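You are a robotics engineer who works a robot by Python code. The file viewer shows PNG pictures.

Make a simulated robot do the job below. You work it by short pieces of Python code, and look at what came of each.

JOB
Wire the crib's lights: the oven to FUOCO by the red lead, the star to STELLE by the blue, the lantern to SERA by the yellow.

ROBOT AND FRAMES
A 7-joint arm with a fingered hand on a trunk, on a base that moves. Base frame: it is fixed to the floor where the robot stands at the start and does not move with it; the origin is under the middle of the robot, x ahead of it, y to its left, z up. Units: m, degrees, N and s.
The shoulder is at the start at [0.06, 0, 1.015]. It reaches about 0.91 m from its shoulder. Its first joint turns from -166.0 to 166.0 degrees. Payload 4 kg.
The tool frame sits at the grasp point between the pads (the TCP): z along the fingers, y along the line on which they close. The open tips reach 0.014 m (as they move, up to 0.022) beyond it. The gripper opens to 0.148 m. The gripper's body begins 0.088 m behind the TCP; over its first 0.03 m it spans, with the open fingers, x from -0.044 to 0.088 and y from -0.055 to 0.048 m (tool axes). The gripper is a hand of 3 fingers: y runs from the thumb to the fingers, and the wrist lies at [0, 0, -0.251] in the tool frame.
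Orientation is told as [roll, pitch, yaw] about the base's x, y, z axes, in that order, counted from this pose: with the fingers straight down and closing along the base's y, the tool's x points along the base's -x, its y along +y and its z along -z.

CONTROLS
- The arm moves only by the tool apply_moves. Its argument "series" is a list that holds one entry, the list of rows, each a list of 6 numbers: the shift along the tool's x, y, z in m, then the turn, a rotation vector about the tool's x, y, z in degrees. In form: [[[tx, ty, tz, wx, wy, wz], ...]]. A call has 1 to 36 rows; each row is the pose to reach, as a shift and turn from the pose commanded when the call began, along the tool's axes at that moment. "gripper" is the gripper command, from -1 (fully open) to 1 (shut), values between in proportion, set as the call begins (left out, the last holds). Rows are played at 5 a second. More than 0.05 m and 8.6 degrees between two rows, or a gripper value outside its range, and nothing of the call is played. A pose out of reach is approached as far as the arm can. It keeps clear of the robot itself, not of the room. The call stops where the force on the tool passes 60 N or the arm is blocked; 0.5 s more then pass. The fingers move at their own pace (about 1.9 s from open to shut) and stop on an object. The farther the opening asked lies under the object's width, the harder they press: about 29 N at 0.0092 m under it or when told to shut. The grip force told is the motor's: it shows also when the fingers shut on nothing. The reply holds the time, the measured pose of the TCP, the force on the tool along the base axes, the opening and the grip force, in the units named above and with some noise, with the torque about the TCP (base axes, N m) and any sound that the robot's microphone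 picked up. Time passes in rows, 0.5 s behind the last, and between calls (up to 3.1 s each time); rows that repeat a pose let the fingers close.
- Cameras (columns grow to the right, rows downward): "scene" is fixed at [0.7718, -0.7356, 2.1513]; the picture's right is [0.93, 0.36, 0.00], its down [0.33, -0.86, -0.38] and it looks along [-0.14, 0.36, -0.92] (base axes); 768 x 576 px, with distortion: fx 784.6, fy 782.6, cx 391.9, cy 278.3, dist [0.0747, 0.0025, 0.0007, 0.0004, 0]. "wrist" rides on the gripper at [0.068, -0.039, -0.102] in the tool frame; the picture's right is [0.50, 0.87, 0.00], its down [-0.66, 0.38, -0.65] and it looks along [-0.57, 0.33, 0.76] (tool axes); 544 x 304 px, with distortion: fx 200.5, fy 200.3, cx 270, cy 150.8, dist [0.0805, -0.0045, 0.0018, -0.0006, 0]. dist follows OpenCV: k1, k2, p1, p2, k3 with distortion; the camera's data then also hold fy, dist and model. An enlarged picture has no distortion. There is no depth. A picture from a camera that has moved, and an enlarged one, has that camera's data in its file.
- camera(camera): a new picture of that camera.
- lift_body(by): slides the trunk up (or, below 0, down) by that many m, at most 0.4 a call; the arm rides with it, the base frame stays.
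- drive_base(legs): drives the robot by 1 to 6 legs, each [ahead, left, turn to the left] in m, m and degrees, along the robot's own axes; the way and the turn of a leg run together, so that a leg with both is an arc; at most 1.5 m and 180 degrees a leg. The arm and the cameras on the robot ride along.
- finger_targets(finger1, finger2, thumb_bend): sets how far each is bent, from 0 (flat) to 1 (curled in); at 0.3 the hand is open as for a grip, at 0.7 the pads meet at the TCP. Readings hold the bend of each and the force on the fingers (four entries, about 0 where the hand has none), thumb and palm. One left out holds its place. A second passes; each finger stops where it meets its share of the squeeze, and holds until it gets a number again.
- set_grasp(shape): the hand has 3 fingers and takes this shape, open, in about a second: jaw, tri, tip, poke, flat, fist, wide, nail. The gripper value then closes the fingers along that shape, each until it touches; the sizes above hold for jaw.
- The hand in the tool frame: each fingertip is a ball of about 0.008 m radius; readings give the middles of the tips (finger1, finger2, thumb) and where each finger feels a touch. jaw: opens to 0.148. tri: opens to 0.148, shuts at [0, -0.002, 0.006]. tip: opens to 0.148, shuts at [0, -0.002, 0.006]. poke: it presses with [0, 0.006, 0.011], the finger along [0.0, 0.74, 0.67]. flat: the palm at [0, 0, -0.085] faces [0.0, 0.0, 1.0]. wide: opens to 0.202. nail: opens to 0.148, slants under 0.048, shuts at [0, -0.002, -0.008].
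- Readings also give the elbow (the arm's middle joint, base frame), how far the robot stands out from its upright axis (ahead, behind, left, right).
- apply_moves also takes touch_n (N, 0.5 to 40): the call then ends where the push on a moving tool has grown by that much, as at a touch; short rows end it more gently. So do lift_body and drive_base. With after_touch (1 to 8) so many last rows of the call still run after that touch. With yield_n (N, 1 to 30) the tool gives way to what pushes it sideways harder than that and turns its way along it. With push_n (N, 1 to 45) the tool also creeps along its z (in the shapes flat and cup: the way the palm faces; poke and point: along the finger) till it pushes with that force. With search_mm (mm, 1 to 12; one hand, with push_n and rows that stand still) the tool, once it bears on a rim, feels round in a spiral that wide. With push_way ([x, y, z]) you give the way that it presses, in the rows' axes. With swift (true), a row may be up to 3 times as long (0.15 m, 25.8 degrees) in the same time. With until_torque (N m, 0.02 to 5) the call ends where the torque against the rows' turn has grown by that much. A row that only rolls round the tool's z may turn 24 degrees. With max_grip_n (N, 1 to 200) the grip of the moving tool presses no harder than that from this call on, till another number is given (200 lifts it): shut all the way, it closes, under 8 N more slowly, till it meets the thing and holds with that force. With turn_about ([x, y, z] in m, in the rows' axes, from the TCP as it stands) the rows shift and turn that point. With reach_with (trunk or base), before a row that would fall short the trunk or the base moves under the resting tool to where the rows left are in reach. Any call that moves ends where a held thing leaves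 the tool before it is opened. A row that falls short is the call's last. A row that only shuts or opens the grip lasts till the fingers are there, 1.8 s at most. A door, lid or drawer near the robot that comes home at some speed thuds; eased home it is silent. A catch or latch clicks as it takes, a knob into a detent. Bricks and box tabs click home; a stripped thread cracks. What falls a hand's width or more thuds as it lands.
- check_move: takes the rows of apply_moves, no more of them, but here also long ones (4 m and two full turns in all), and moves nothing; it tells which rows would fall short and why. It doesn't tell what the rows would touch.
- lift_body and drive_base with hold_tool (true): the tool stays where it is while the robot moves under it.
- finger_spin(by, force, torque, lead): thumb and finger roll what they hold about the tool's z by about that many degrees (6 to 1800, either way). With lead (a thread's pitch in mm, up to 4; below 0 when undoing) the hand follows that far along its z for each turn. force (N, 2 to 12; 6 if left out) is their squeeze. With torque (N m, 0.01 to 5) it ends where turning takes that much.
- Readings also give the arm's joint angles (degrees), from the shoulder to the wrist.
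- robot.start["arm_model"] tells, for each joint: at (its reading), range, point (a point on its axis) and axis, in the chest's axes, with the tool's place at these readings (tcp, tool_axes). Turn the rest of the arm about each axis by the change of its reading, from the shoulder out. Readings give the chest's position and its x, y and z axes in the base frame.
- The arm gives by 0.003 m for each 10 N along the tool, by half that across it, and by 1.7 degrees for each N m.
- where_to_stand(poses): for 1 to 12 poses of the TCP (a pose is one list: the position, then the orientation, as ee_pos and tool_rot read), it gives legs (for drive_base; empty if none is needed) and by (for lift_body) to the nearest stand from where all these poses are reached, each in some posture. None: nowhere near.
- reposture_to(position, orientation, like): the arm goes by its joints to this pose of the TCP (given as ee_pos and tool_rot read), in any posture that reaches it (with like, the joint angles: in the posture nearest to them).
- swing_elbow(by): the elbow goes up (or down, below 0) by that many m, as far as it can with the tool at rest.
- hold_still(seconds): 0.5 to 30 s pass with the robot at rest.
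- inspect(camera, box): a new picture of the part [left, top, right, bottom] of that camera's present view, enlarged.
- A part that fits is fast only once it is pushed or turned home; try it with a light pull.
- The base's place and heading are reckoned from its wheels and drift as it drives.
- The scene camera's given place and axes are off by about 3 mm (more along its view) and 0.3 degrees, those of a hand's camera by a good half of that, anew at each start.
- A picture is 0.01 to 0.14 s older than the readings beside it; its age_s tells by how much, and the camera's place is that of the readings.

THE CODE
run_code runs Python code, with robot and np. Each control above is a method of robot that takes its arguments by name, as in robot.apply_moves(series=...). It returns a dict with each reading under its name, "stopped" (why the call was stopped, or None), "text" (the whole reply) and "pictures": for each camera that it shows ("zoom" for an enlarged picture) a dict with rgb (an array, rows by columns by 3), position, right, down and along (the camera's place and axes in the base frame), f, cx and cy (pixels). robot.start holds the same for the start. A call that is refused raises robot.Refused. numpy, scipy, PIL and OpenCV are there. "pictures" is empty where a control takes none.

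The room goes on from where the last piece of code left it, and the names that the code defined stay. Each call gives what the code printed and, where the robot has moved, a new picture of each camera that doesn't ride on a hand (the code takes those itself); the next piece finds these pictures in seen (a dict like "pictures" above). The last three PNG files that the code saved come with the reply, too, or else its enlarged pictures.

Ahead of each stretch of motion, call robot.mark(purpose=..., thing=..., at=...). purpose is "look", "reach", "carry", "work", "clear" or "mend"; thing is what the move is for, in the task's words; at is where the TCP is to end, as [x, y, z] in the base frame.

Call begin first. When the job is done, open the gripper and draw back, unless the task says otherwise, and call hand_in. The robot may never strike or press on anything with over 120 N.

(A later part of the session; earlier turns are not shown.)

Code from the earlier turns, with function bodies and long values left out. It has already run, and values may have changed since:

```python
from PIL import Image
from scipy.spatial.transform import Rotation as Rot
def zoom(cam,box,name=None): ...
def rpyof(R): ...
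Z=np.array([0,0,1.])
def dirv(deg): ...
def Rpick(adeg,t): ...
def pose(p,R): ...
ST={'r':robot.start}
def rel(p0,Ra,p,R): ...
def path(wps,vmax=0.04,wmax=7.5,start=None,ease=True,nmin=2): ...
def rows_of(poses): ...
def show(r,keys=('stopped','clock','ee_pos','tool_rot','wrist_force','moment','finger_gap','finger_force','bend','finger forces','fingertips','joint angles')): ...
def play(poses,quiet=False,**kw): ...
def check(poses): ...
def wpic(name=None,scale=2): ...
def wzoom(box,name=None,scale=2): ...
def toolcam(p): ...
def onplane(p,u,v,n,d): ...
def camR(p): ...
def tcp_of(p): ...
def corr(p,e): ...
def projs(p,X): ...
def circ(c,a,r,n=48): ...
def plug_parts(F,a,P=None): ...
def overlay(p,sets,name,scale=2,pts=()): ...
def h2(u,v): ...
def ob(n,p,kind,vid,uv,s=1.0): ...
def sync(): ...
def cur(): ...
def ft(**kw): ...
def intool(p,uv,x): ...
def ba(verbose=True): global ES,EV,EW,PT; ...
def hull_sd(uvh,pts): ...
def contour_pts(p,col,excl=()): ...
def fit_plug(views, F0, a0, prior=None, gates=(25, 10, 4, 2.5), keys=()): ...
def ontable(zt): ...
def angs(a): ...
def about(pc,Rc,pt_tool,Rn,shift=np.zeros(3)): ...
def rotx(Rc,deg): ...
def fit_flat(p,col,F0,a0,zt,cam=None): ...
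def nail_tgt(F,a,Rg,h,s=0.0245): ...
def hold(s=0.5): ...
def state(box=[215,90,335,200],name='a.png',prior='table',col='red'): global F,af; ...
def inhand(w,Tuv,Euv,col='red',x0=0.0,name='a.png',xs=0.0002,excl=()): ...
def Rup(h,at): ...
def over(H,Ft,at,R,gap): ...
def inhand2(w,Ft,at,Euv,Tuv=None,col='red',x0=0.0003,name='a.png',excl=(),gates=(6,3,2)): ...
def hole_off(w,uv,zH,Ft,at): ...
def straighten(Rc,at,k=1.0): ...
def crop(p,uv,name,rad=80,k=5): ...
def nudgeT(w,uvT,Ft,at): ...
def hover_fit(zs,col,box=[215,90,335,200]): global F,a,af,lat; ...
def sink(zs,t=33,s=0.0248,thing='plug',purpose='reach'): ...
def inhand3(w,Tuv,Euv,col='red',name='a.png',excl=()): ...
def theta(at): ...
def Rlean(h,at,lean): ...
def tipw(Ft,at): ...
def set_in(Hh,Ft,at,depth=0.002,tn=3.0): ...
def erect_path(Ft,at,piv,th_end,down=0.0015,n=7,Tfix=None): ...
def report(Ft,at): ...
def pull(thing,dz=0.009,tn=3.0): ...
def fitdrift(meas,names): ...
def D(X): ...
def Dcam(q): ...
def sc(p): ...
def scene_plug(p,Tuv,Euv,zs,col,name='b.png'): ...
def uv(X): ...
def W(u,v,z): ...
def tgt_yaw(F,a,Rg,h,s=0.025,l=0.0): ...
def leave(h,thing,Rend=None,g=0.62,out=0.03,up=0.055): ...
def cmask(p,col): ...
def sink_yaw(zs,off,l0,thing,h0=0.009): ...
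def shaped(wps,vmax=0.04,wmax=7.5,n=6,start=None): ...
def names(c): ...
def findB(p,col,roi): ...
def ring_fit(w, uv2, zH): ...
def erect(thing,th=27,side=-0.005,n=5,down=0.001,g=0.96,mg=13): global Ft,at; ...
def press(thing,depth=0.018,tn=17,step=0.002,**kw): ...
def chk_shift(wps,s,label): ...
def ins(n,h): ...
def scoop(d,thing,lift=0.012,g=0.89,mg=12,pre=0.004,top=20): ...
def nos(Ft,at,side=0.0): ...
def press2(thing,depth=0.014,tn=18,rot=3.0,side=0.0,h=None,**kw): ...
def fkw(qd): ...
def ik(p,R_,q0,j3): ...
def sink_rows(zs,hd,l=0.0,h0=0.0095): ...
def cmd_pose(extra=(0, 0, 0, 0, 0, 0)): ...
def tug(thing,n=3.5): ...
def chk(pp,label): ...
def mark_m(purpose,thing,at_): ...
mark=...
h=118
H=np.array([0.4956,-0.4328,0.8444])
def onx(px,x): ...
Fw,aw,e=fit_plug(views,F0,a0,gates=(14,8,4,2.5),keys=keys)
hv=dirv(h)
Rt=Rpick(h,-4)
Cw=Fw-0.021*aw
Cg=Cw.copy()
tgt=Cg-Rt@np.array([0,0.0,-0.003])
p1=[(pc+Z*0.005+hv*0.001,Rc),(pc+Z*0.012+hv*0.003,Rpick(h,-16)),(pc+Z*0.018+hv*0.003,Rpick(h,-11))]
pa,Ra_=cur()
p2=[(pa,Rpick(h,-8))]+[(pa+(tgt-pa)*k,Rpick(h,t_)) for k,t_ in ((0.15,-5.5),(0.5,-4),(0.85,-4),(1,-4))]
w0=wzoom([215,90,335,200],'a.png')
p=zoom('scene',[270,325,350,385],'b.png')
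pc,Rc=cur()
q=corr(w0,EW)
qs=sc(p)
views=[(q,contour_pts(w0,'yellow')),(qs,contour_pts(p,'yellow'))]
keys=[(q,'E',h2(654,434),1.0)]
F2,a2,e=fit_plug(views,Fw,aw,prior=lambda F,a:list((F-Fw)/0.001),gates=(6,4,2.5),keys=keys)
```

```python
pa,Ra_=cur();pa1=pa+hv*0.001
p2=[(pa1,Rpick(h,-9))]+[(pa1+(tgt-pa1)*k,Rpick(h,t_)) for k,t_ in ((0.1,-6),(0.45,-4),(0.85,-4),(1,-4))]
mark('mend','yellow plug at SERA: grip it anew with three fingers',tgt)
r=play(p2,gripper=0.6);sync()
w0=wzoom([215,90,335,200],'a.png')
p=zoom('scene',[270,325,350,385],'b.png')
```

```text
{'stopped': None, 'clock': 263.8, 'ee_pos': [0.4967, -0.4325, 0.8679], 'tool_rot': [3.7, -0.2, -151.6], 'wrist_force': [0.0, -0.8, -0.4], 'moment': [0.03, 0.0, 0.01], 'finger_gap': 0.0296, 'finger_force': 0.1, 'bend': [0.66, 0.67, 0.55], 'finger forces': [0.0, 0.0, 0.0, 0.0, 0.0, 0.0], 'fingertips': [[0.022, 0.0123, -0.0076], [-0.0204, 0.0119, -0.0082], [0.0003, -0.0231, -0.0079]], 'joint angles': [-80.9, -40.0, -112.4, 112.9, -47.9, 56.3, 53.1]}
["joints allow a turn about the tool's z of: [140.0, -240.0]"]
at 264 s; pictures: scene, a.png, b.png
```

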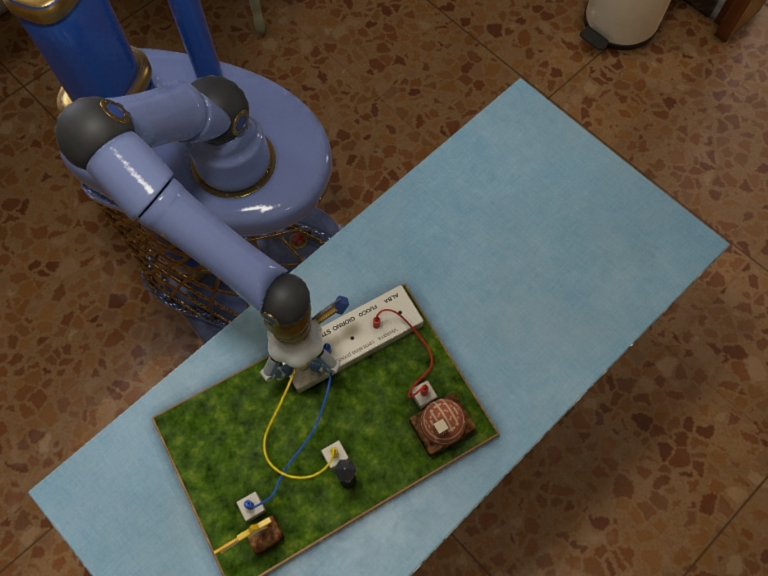

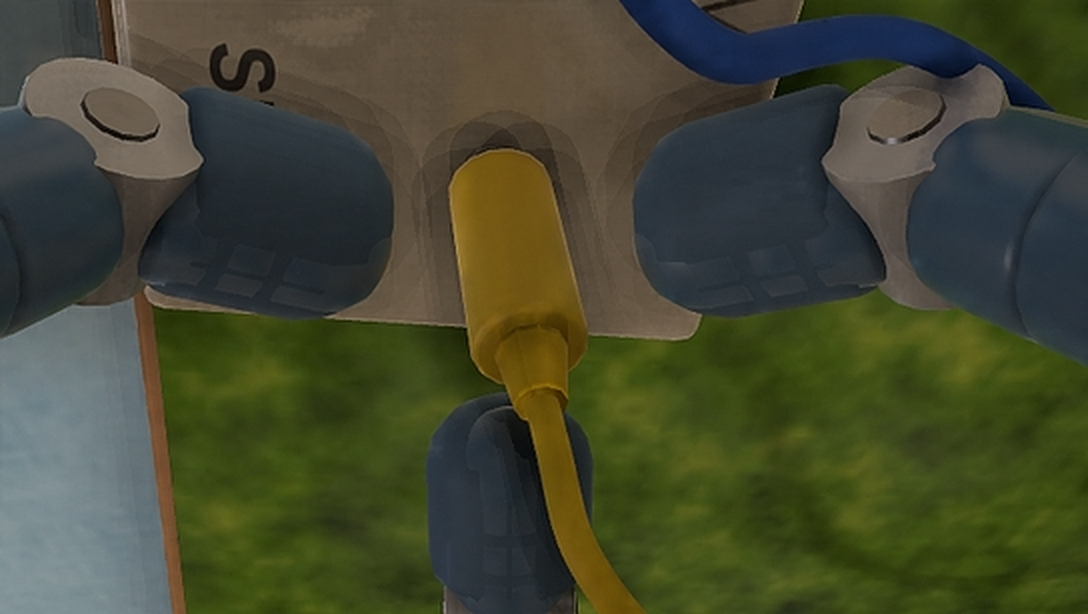

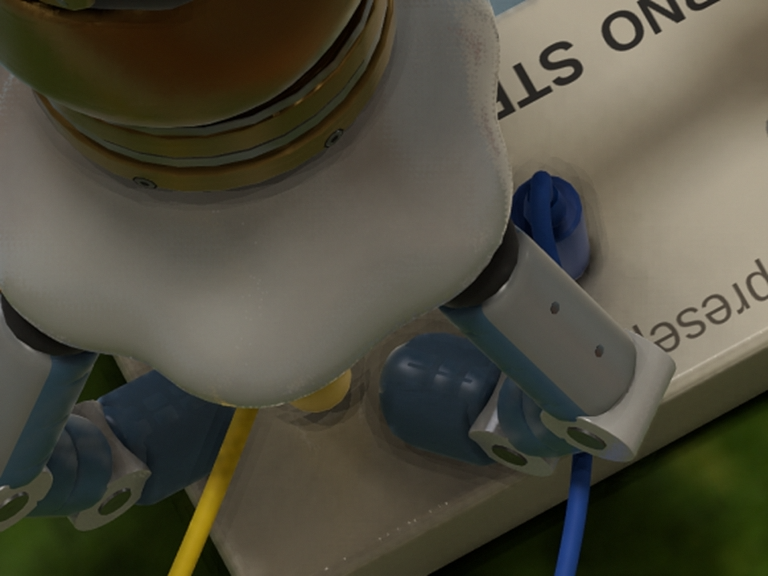

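```python
pc,Rc=cur();q=corr(w0,EW)
keys=[(q,'E',h2(540,403),1.0)]
F2,a2,e=fit_plug([(q,contour_pts(w0,'yellow'))],Fw,aw,prior=lambda F,a:list((F-Fw)/0.002),gates=(14,8,4,2.5),keys=keys)
print(pc,F2,F2[2]-H[2],a2,'lean',np.degrees(np.arccos(-a2[2])),e)
print('in tool',Rc.T@(F2-0.021*a2-pc),Rc.T@a2)
for t in ST['r']['fingertips']:
    X=pc+Rc@np.array(t)-F2;print(round(np.linalg.norm(X-(X@a2)*a2),4),round(-X@a2,4))
overlay(q,plug_parts(F2,a2),'a.png')
```

```text
[ 0.4935 -0.4339  0.8666] [ 0.4928 -0.4347  0.846 ] 0.0016310166362660805 [-0.0151  0.1246 -0.9921] lean 7.20923251910806 [(208, 0.77)]
in tool [-0.002   0.0029 -0.    ] [ 0.0494 -0.1816  0.9821]
0.0257 0.029
0.0194 0.0316
0.0271 0.0239
at 264 s; pictures: a.png
```

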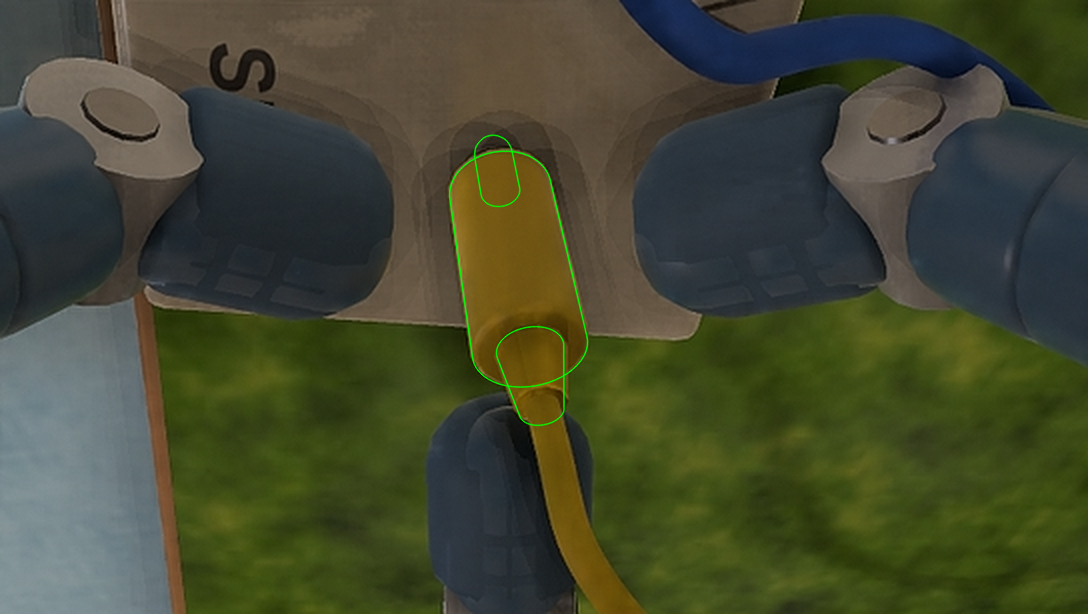

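```python
pc,Rc=cur()
pt=pc+Rc@np.array([-0.001,0.0027,0.0018])
mark('mend','yellow plug at SERA: grip it anew with three fingers',pt)
r=play([(pt,Rc)]*4,gripper=1.0,max_grip_n=7);sync()
w0=wzoom([215,90,335,200],'a.png')
```

```text
{'stopped': None, 'clock': 265.1, 'ee_pos': [0.4973, -0.4368, 0.8667], 'tool_rot': [3.7, -0.2, -151.6], 'wrist_force': [-0.2, 0.5, 0.5], 'moment': [0.01, 0.0, -0.01], 'finger_gap': 0.0086, 'finger_force': 6.9, 'bend': [0.73, 0.73, 0.6], 'finger forces': [4.2, 3.5, 0.1, 0.1, 5.1, 0.0], 'fingertips': [[0.0098, 0.0062, -0.0067], [-0.0106, 0.0053, -0.0086], [0.0, -0.0139, -0.0079]], 'joint angles': [-81.2, -40.5, -112.8, 112.3, -48.3, 56.4, 52.9]}
['mean force: [-0.13, 0.17, 0.17]', 'touch: [[0.0064, 0.002, -0.0079], [-0.0046, 0.0025, -0.008], [0.0011, -0.0096, -0.0054]]', "joints allow a turn about the tool's z of: [140.0, -240.0]"]
at 265 s; pictures: scene, a.png
```

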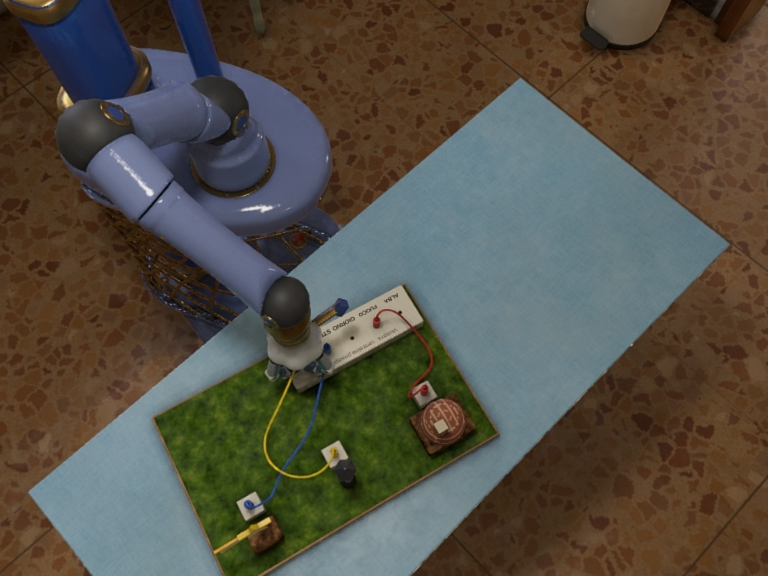

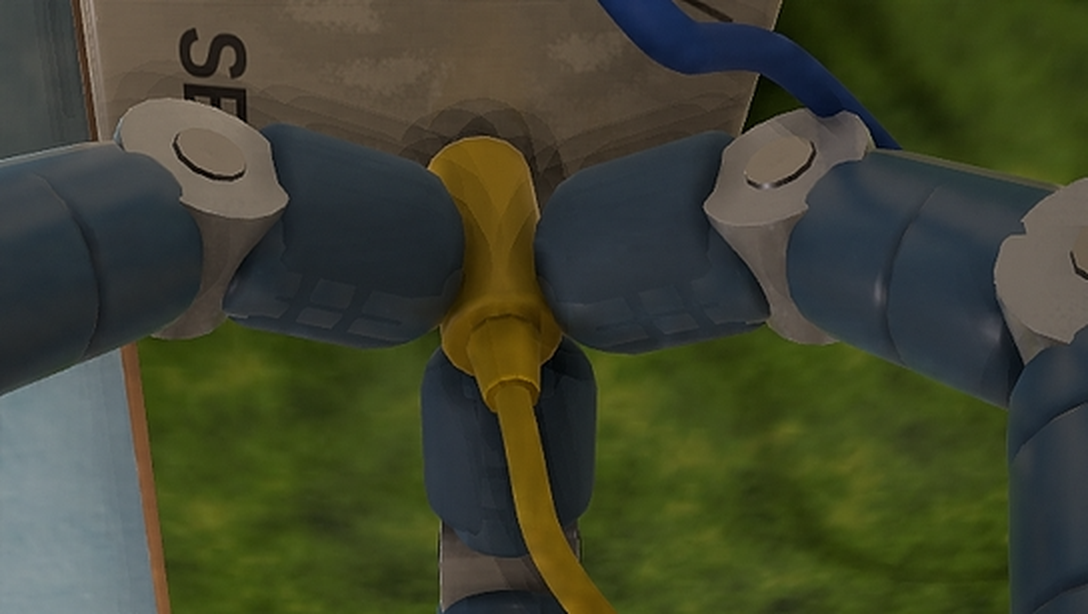

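```python
pc,Rc=cur();qt=corr(toolcam(w0),EW);q=corr(w0,EW)
P_=contour_pts(w0,'yellow')
F0=np.array([0,-0.005,0.018]);a0=np.array([0.0,-0.15,0.99])
def pri(F,a):
    c=F+a*((-0.007-F[2])/a[2]);return [(c[0]-0.0004)/0.0007,(c[1]+0.0022)/0.001]
Ft,at,e=fit_plug([(qt,P_)],F0,a0,prior=pri,gates=(14,8,4,2.5),keys=[(qt,'E',h2(511,395),1.0)])
aw=Rc@at;Fw=pc+Rc@Ft
print(Ft,at,e,'F above',Fw[2]-H[2],Fw,'along h',np.degrees(aw@dirv(h)),'side',np.degrees(aw@dirv(h-90)))
for t in ([0.0064, 0.002, -0.0079], [-0.0046, 0.0025, -0.008], [0.0011, -0.0096, -0.0054]):
    X=np.array(t)-Ft;print('s',round(-X@at,4),'r',round(np.linalg.norm(X-(X@at)*at),4))
overlay(q,plug_parts(Fw,aw),'a.png')
```

```text
[ 0.0002 -0.0049  0.0183] [ 0.031  -0.1644  0.9859] [(115, 0.97)] F above 0.0020386039804466405 [ 0.494  -0.4335  0.8464] along h 5.736974150924653 side 1.5382540487730696
s 0.0268 r 0.0075
s 0.0273 r 0.005
s 0.0225 r 0.0086
at 265 s; pictures: a.png
```

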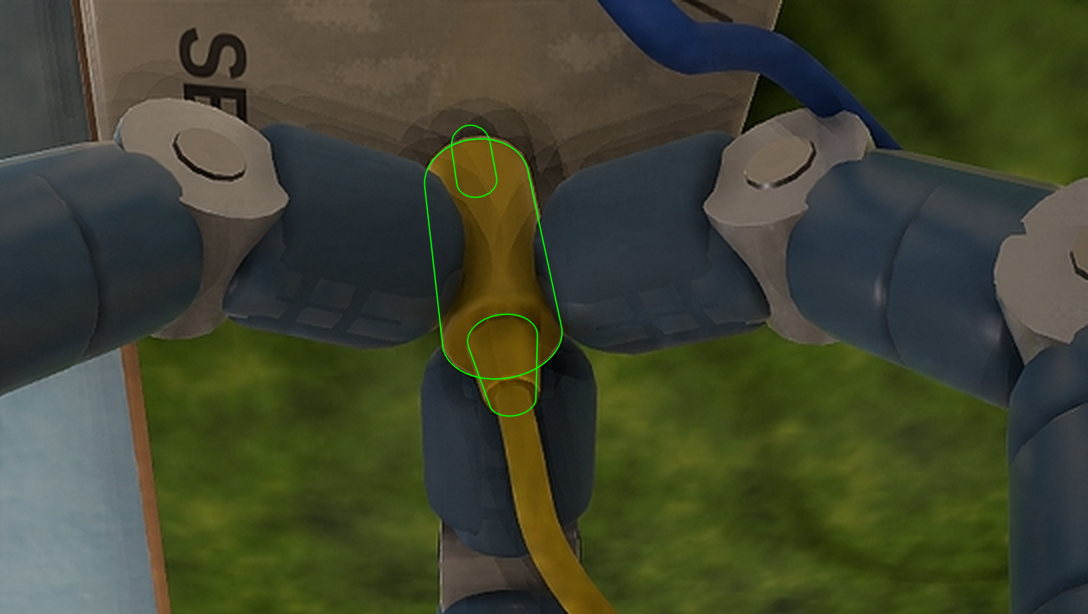

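```python
pc,Rc=cur()
v=np.cross(aw,-Z);rv=v/np.linalg.norm(v)*np.arcsin(np.linalg.norm(v))*0.9
piv=Fw+0.006*aw
pp=[]
for k,z in ((0.4,0.0004),(0.8,0.001),(1,0.002),(1,0.004),(1,0.006),(1,0.008),(1,0.010),(1,0.0115)):
    Q=Rot.from_rotvec(rv*k).as_matrix();pp.append((piv+Q@(pc-piv)-Z*z,Q@Rc))
print(np.round(pp[2][0]-pc,4),rpyof(pp[-1][1]))
t=robot.check_move(series=[rows_of(pp)])['text'];assert t.startswith('every row is in reach'),t
mark('work','yellow plug at SERA: press home',pp[2][0]-Z*0.002)
r=play(pp,touch_n=18,max_grip_n=18);sync();print('went',cur()[0]-pc)
print([l for l in r['text'].split('\n') if 'hear' in l or 'sound' in l])
w0=wzoom([215,90,335,200],'a.png')
p=zoom('scene',[270,325,350,385],'b.png')
```

```text
[-0.0005  0.0022 -0.0017] [   8.8917   -1.6186 -151.6586]
{'stopped': None, 'clock': 266.9, 'ee_pos': [0.4965, -0.4343, 0.8621], 'tool_rot': [9.0, -1.5, -151.8], 'wrist_force': [-2.8, 0.8, 16.6], 'moment': [0.1, 0.06, 0.03], 'finger_gap': 0.0082, 'finger_force': 17.7, 'bend': [0.73, 0.74, 0.6], 'finger forces': [19.0, 20.2, 0.1, 0.1, 23.1, 0.0], 'fingertips': [[0.0102, 0.0064, -0.0079], [-0.0082, 0.0048, -0.0092], [0.0003, -0.0144, -0.0089]], 'joint angles': [-81.9, -37.0, -114.2, 117.4, -53.0, 50.3, 58.7]}
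['touch: [[0.0065, 0.0023, -0.0065], [-0.0037, 0.002, -0.0067], [0.0015, -0.0093, -0.0022]]', "joints allow a turn about the tool's z of: [130.0, -240.0]", 'heard: snap']
went [-0.0001  0.0021 -0.0049]
['heard: snap']
at 267 s; pictures: scene, a.png, b.png
```

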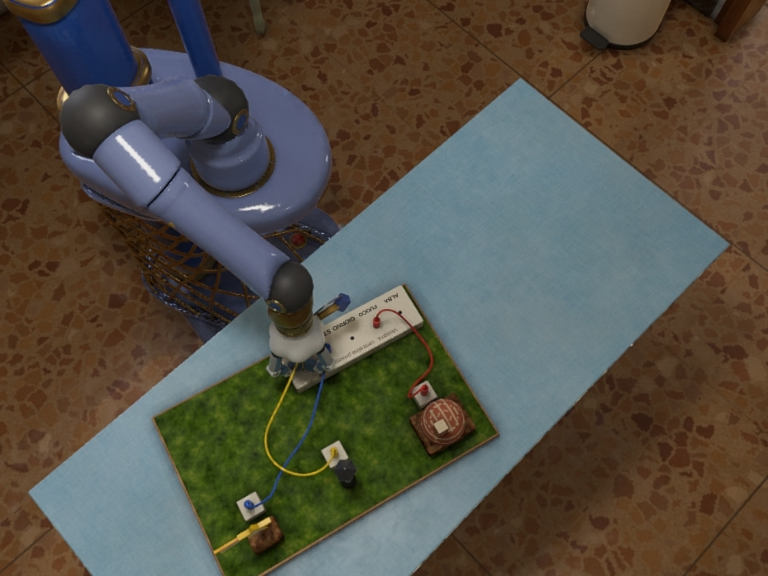

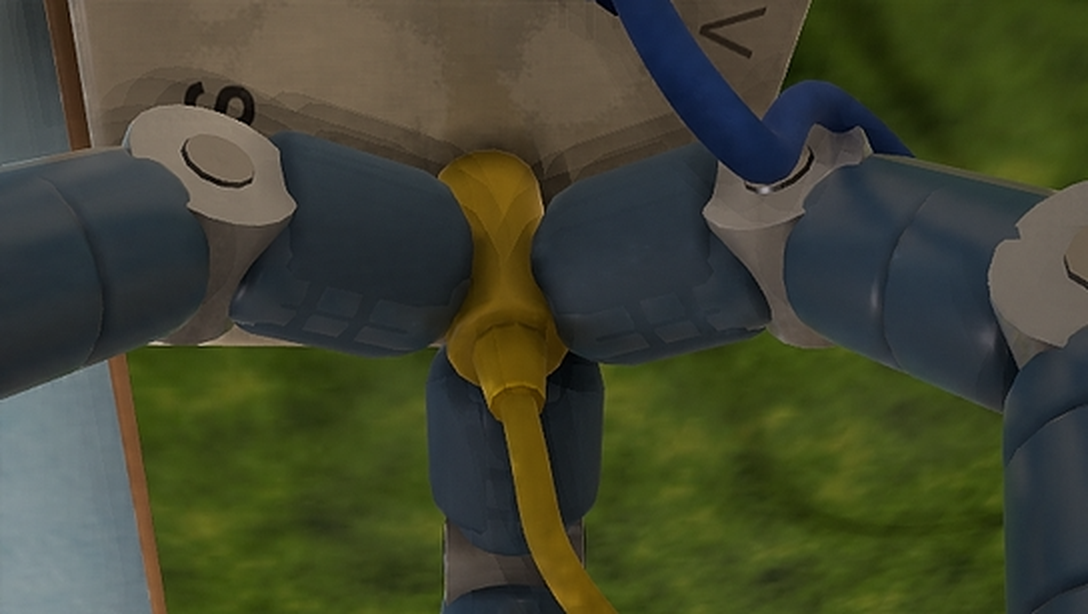

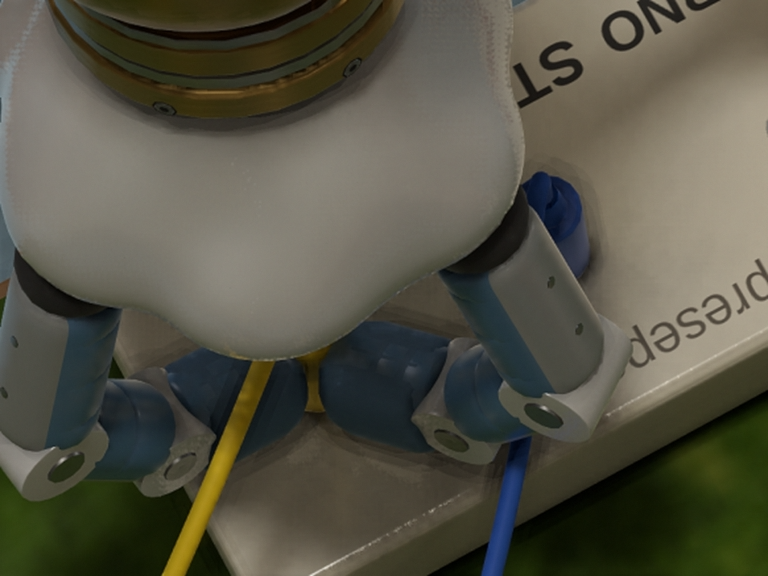

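```python
pc,Rc=cur();dz=0.0078
mark('work','yellow plug at SERA: light pull',pc+Z*0.001)
r=play([(pc+Z*dz*k,Rc) for k in (0.35,0.68,0.88,1.0)]);sync();print('went',cur()[0]-pc)
w0=wzoom([215,90,335,200],'a.png')
```

```text
{'stopped': None, 'clock': 268.6, 'ee_pos': [0.4969, -0.4343, 0.8624], 'tool_rot': [8.7, -1.5, -151.9], 'wrist_force': [-1.1, 0.5, -2.1], 'moment': [0.07, -0.01, -0.03], 'finger_gap': 0.0066, 'finger_force': 18.4, 'bend': [0.73, 0.74, 0.6], 'finger forces': [14.3, 13.9, 0.0, 0.0, 15.7, 0.0], 'fingertips': [[0.0102, 0.0064, -0.0079], [-0.0076, 0.0055, -0.008], [0.0006, -0.0139, -0.0083]], 'joint angles': [-81.4, -36.7, -113.7, 117.4, -52.5, 50.6, 58.4]}
['touch: [[0.0061, 0.0019, -0.0065], [-0.0044, 0.0025, -0.0073], [0.0013, -0.0092, -0.0036]]', "joints allow a turn about the tool's z of: [130.0, -240.0]"]
went [-0.0001  0.0009  0.0018]
at 269 s; pictures: scene, a.png
```

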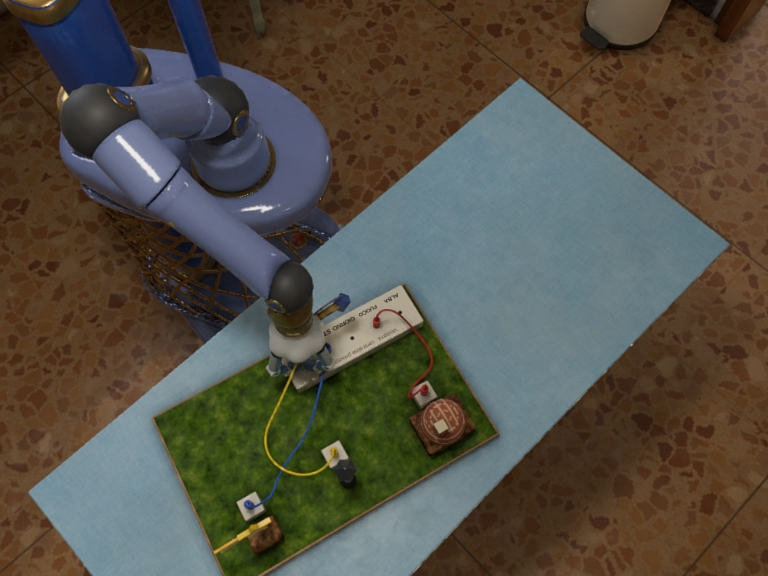

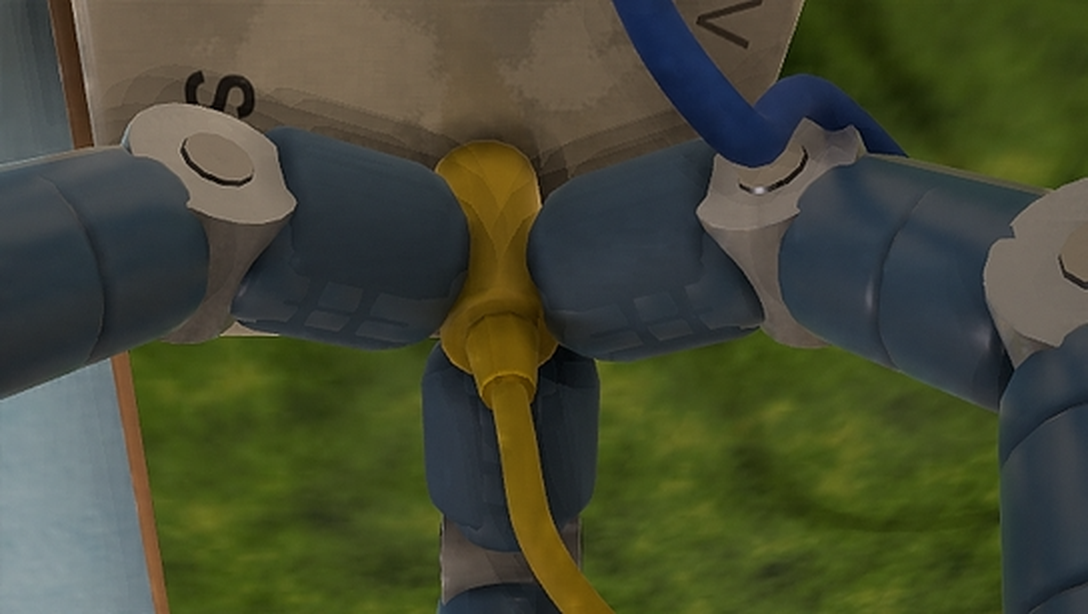

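```python
pc,Rc=cur();hv=dirv(h)
lead=[(pc+0.0005*hv-Z*0.0005,Rc),(pc+0.003*hv+Z*0.005,Rc),(pc+0.008*hv+Z*0.018,Rc)]
mid=pc+0.03*hv+Z*0.10
pA=lead+path([(mid,Rpick(h,-6))],vmax=0.022,start=lead[-1],ease=False)
chk(pA,'up')
for end in ([0.46,-0.35,1.04],[0.47,-0.33,1.05],[0.48,-0.37,1.05]):
    pB=path([(np.array(end),Rpick(h,0))],vmax=0.03,start=pA[-1])
    chk(pA+pB,str(end))
print(mid)
```

```text
up 7 : every row is in reach
[0.46, -0.35, 1.04] 12 : every row is in reach
[0.47, -0.33, 1.05] 13 : every row is in reach
[0.48, -0.37, 1.05] 12 : every row is in reach
[ 0.4814 -0.4074  0.9619]
at 269 s; pictures: scene
```

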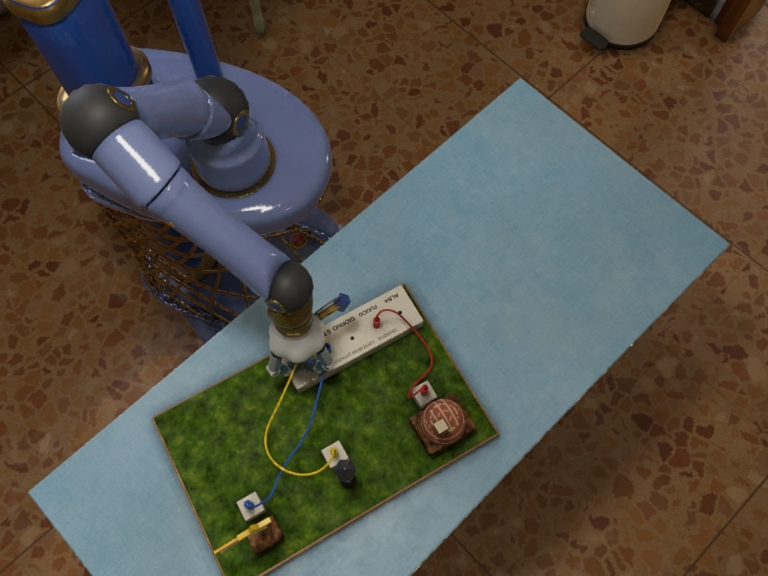

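```python
mark('clear','yellow plug at SERA',mid)
r=play(pA,gripper=0.6);sync()
wf=robot.camera(camera='wrist')['pictures']['wrist'];Image.fromarray(wf['rgb']).resize((1088,608)).save('c.png')
p=zoom('scene',[220,290,460,560],'b.png')
```

```text
{'stopped': None, 'clock': 271.6, 'ee_pos': [0.4828, -0.4052, 0.9612], 'tool_rot': [6.4, 0.0, -152.4], 'wrist_force': [0.0, -0.2, 0.4], 'moment': [0.0, -0.01, -0.01], 'finger_gap': 0.0289, 'finger_force': 0.0, 'bend': [0.67, 0.67, 0.55], 'finger forces': [0.0, 0.0, 0.0, 0.0, 0.0, 0.1], 'fingertips': [[0.0196, 0.0112, -0.0072], [-0.0201, 0.0114, -0.0081], [0.0005, -0.0232, -0.0076]], 'joint angles': [-65.6, -28.1, -95.1, 114.2, -35.9, 62.0, 47.5]}
["joints allow a turn about the tool's z of: [150.0, -250.0]"]
at 272 s; pictures: scene, c.png, b.png
```

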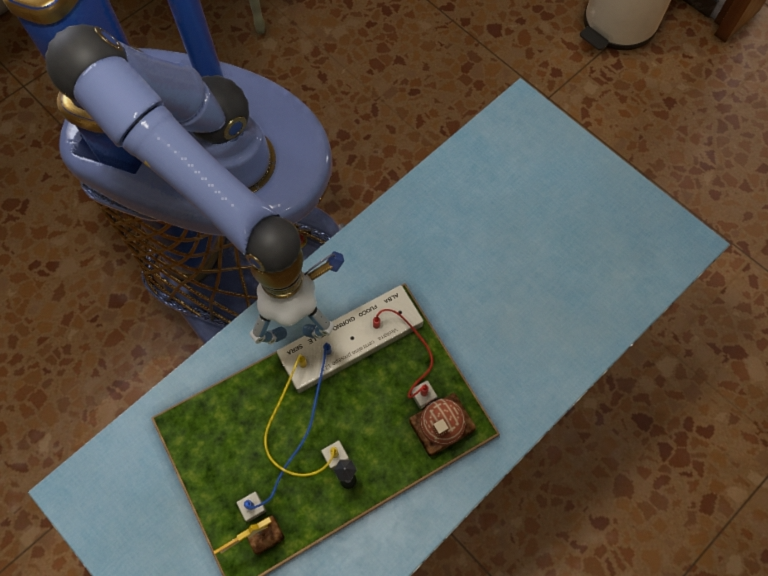

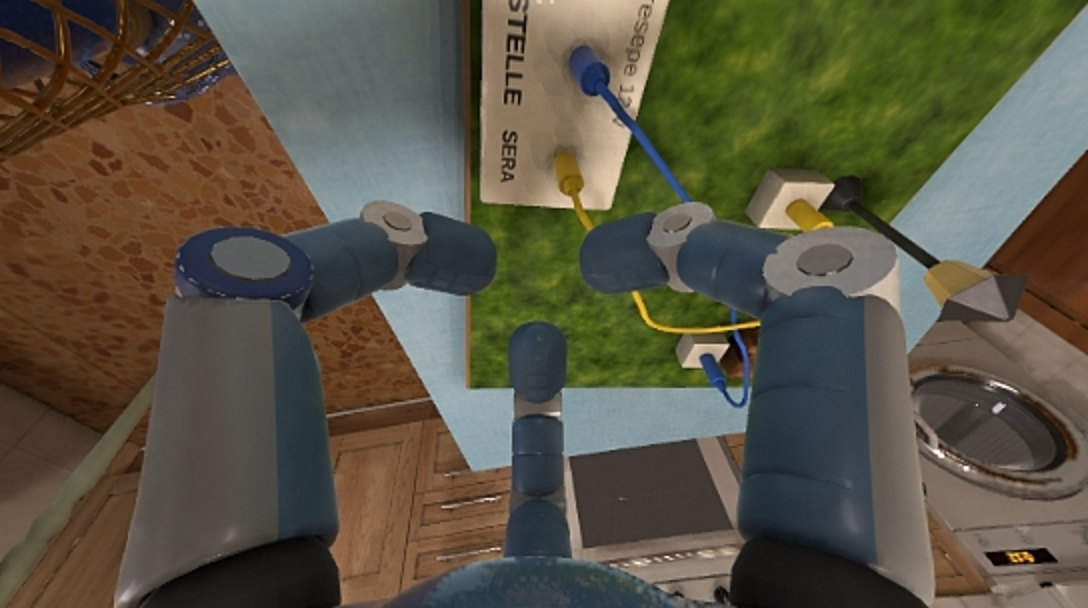

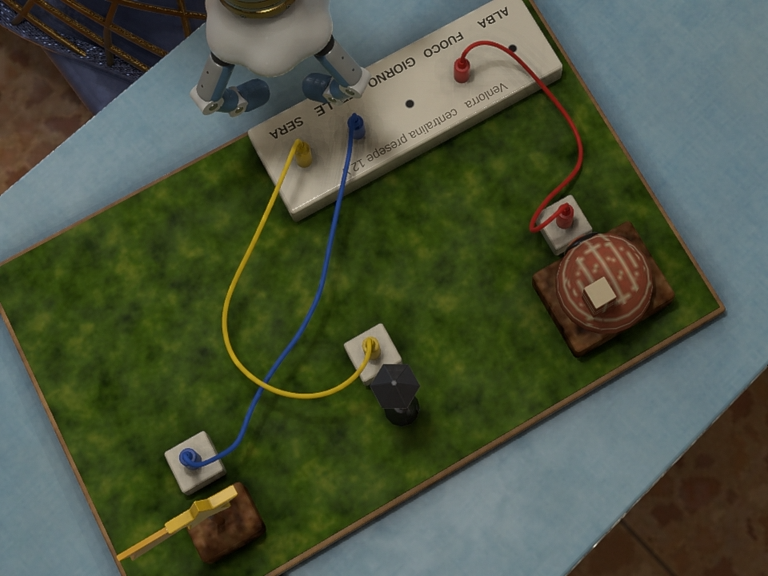

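```python
wa=wzoom([250,10,330,110],'a.png')
wb=wzoom([365,75,435,125],'b.png')
wc=wzoom([330,155,385,210],'c.png')
```

```text
at 272 s; pictures: a.png, b.png, c.png
```

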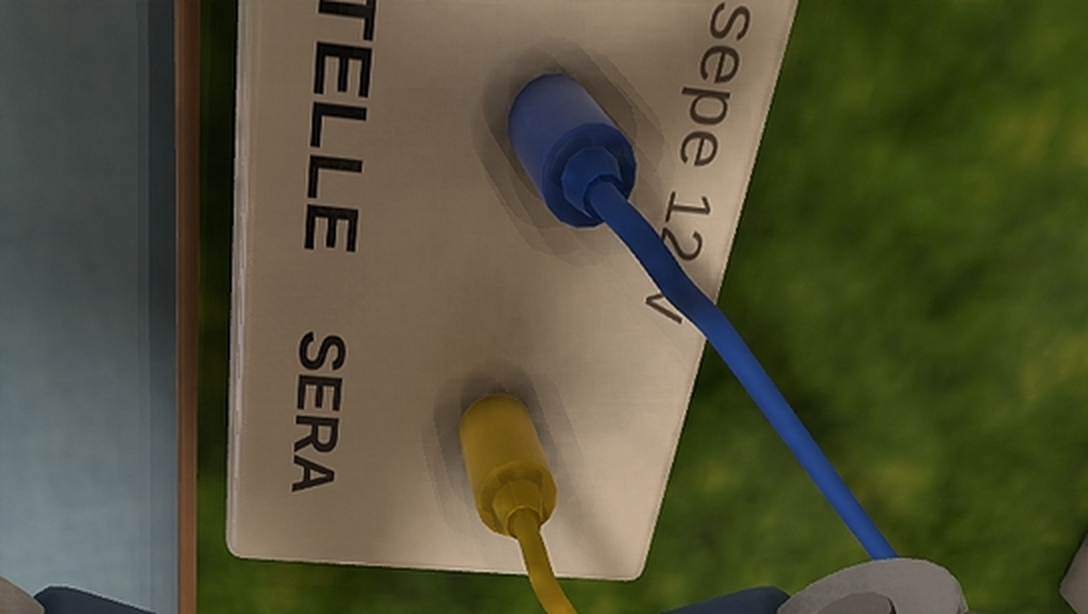

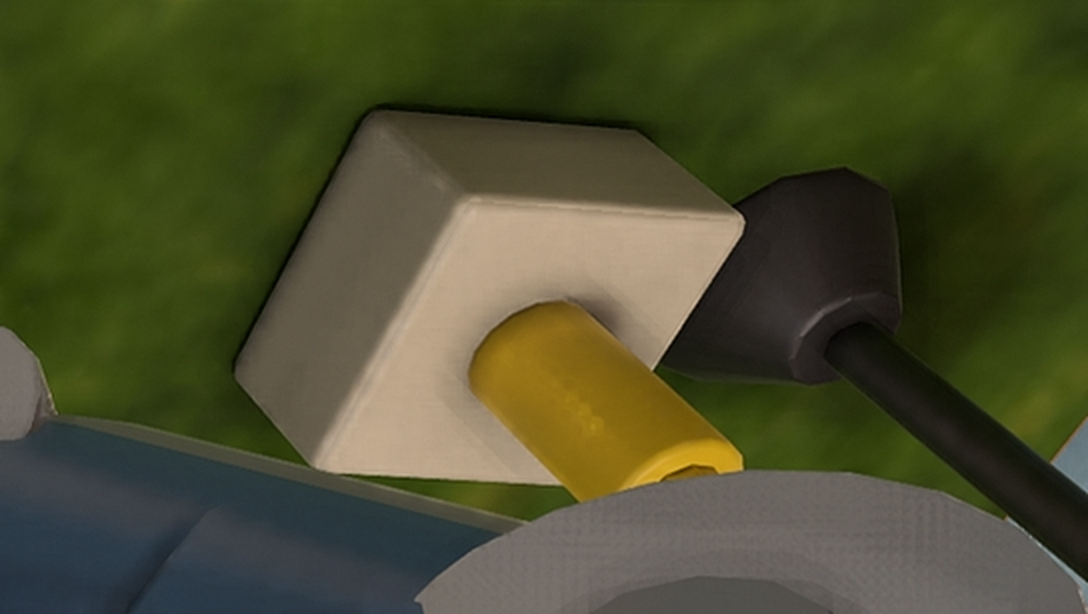

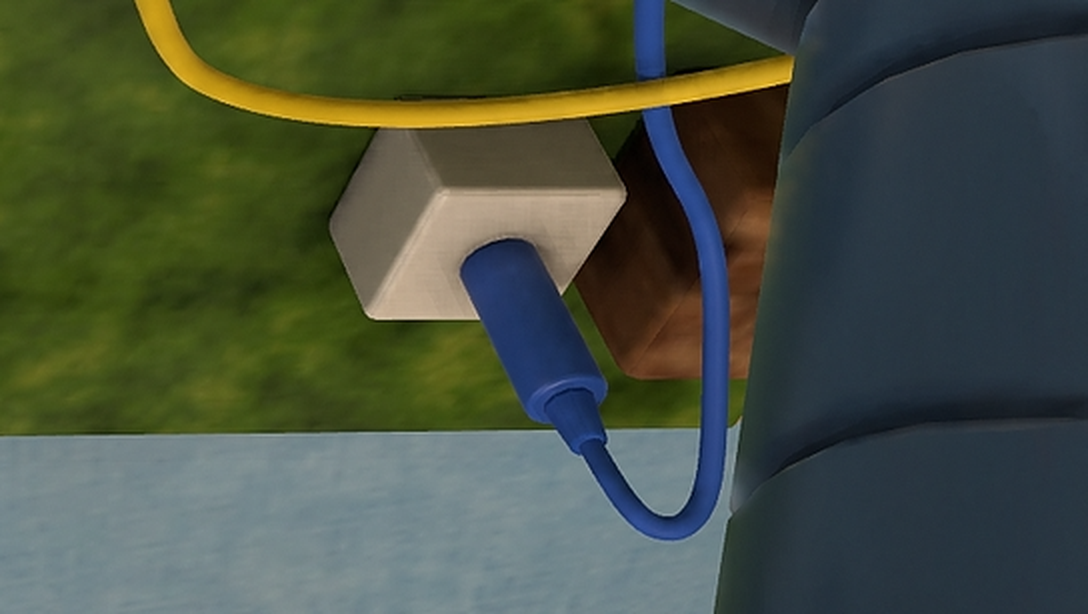

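```python
end=np.array([0.47,-0.33,1.05])
pB=path([(end,Rpick(h,0))],vmax=0.022)
t=robot.check_move(series=[rows_of(pB)])['text'];assert t.startswith('every row is in reach'),t
mark('clear','the crib',end)
r=play(pB,gripper=-1);sync()
zoom('scene',[270,275,470,425],'a.png')
ps=zoom('scene',[140,280,510,576],'b.png')
wf=robot.camera(camera='wrist')['pictures']['wrist'];Image.fromarray(wf['rgb']).resize((1088,608)).save('c.png')
```

```text
{'stopped': None, 'clock': 273.5, 'ee_pos': [0.4721, -0.3308, 1.0516], 'tool_rot': [-0.2, -0.3, -151.8], 'wrist_force': [-0.1, 0.2, -0.5], 'moment': [-0.02, 0.0, -0.03], 'finger_gap': 0.148, 'finger_force': 0.0, 'bend': [0.3, 0.3, 0.3], 'finger forces': [0.0, 0.0, 0.0, 0.0, 0.1, 0.0], 'fingertips': [[0.0705, 0.0416, 0.0062], [-0.0705, 0.0418, 0.0061], [-0.0003, -0.0818, 0.0062]], 'joint angles': [-52.2, -22.7, -73.9, 108.4, -22.3, 79.4, 45.7]}
["joints allow a turn about the tool's z of: [140.0, -250.0]"]
at 273 s; pictures: scene, a.png, b.png, c.png
```

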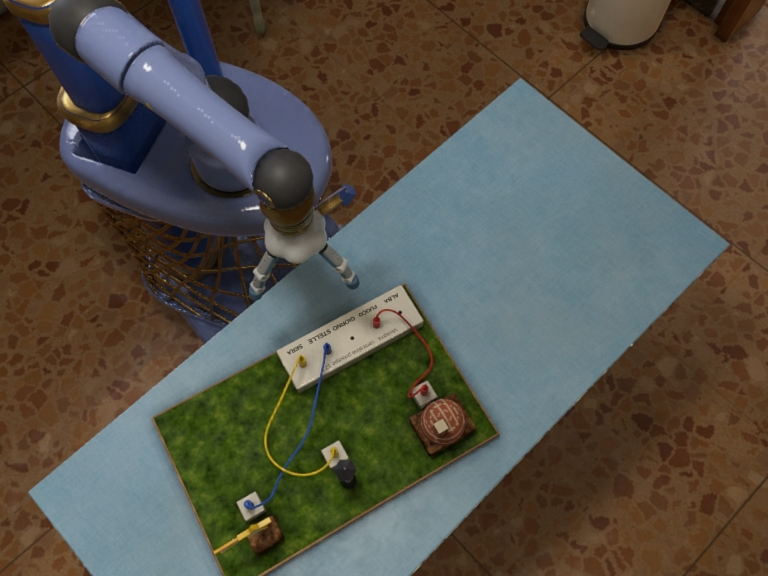

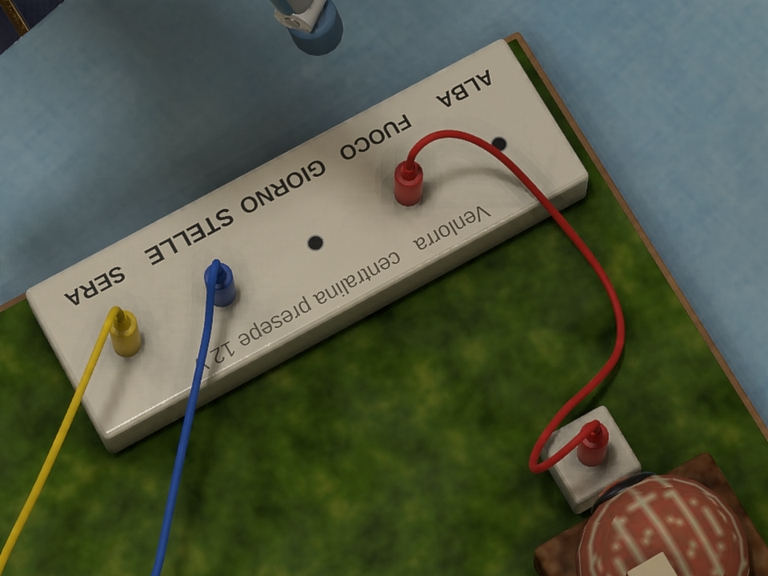

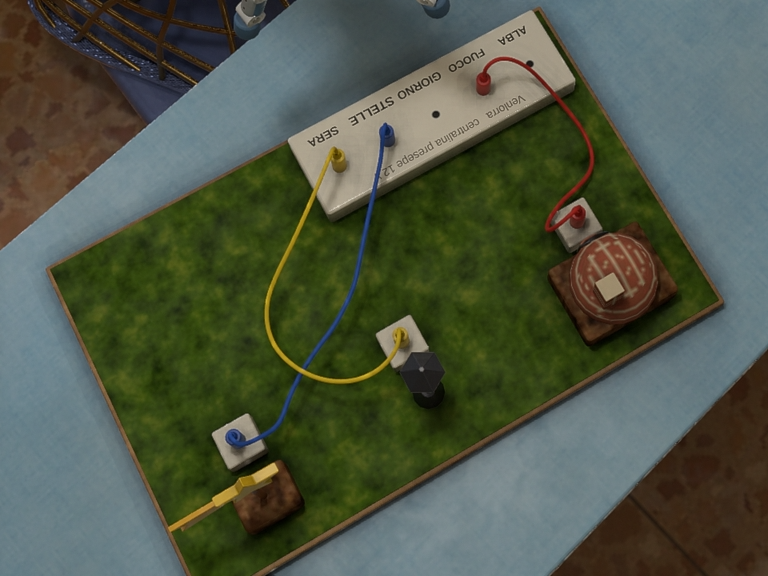

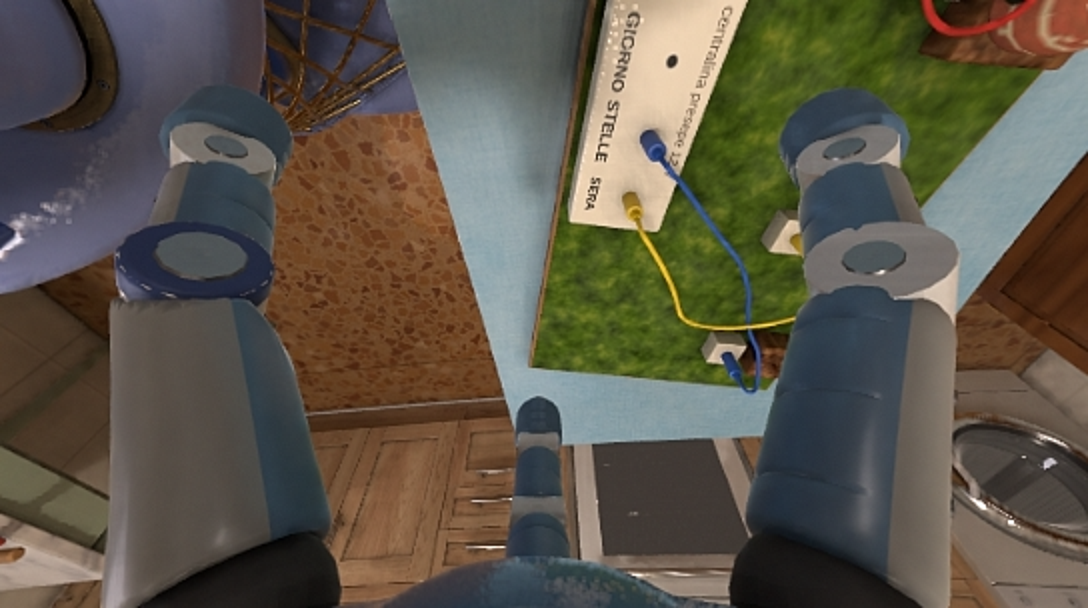

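```python
A=robot.start['pictures']['scene']['rgb'];B=robot.camera(camera='scene')['pictures']['scene']['rgb']
box=(slice(270,576),slice(140,510))
im=np.hstack([A[box],B[box]])
Image.fromarray(im).resize((1480,612),Image.LANCZOS).save('a.png')
```

```text
at 273 s; pictures: a.png
```

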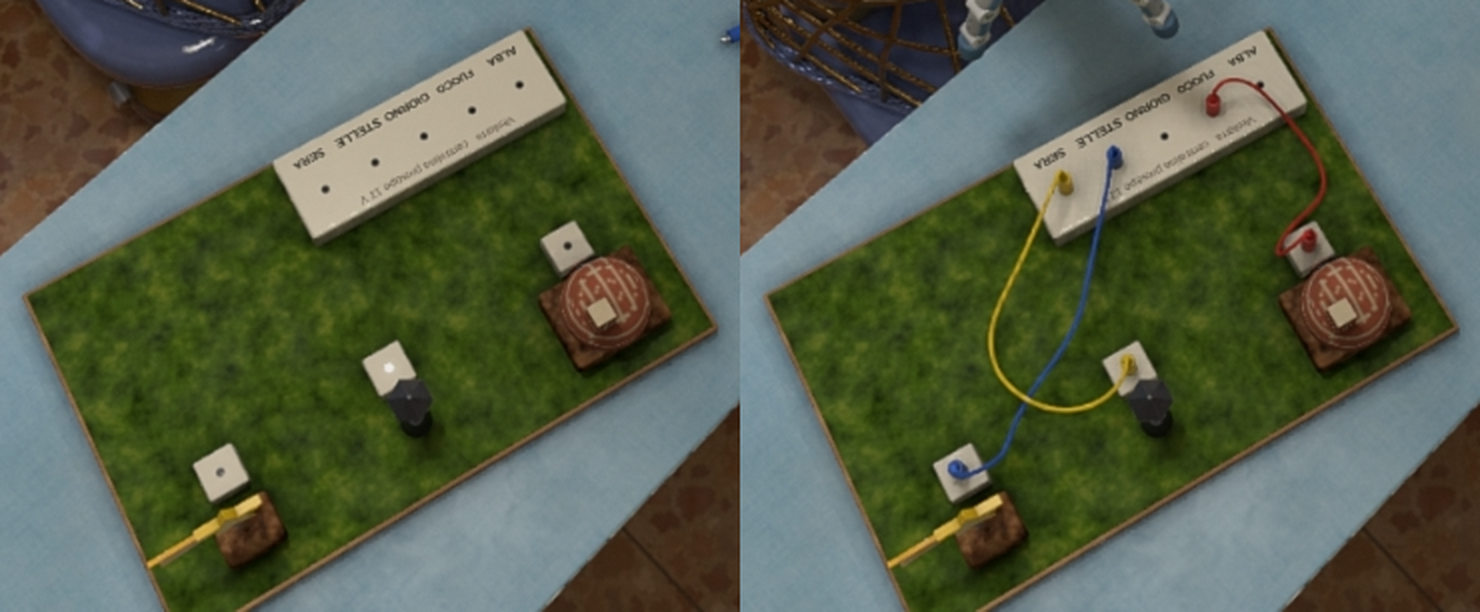

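Request:
hand_in()

```text
Handed in.
```

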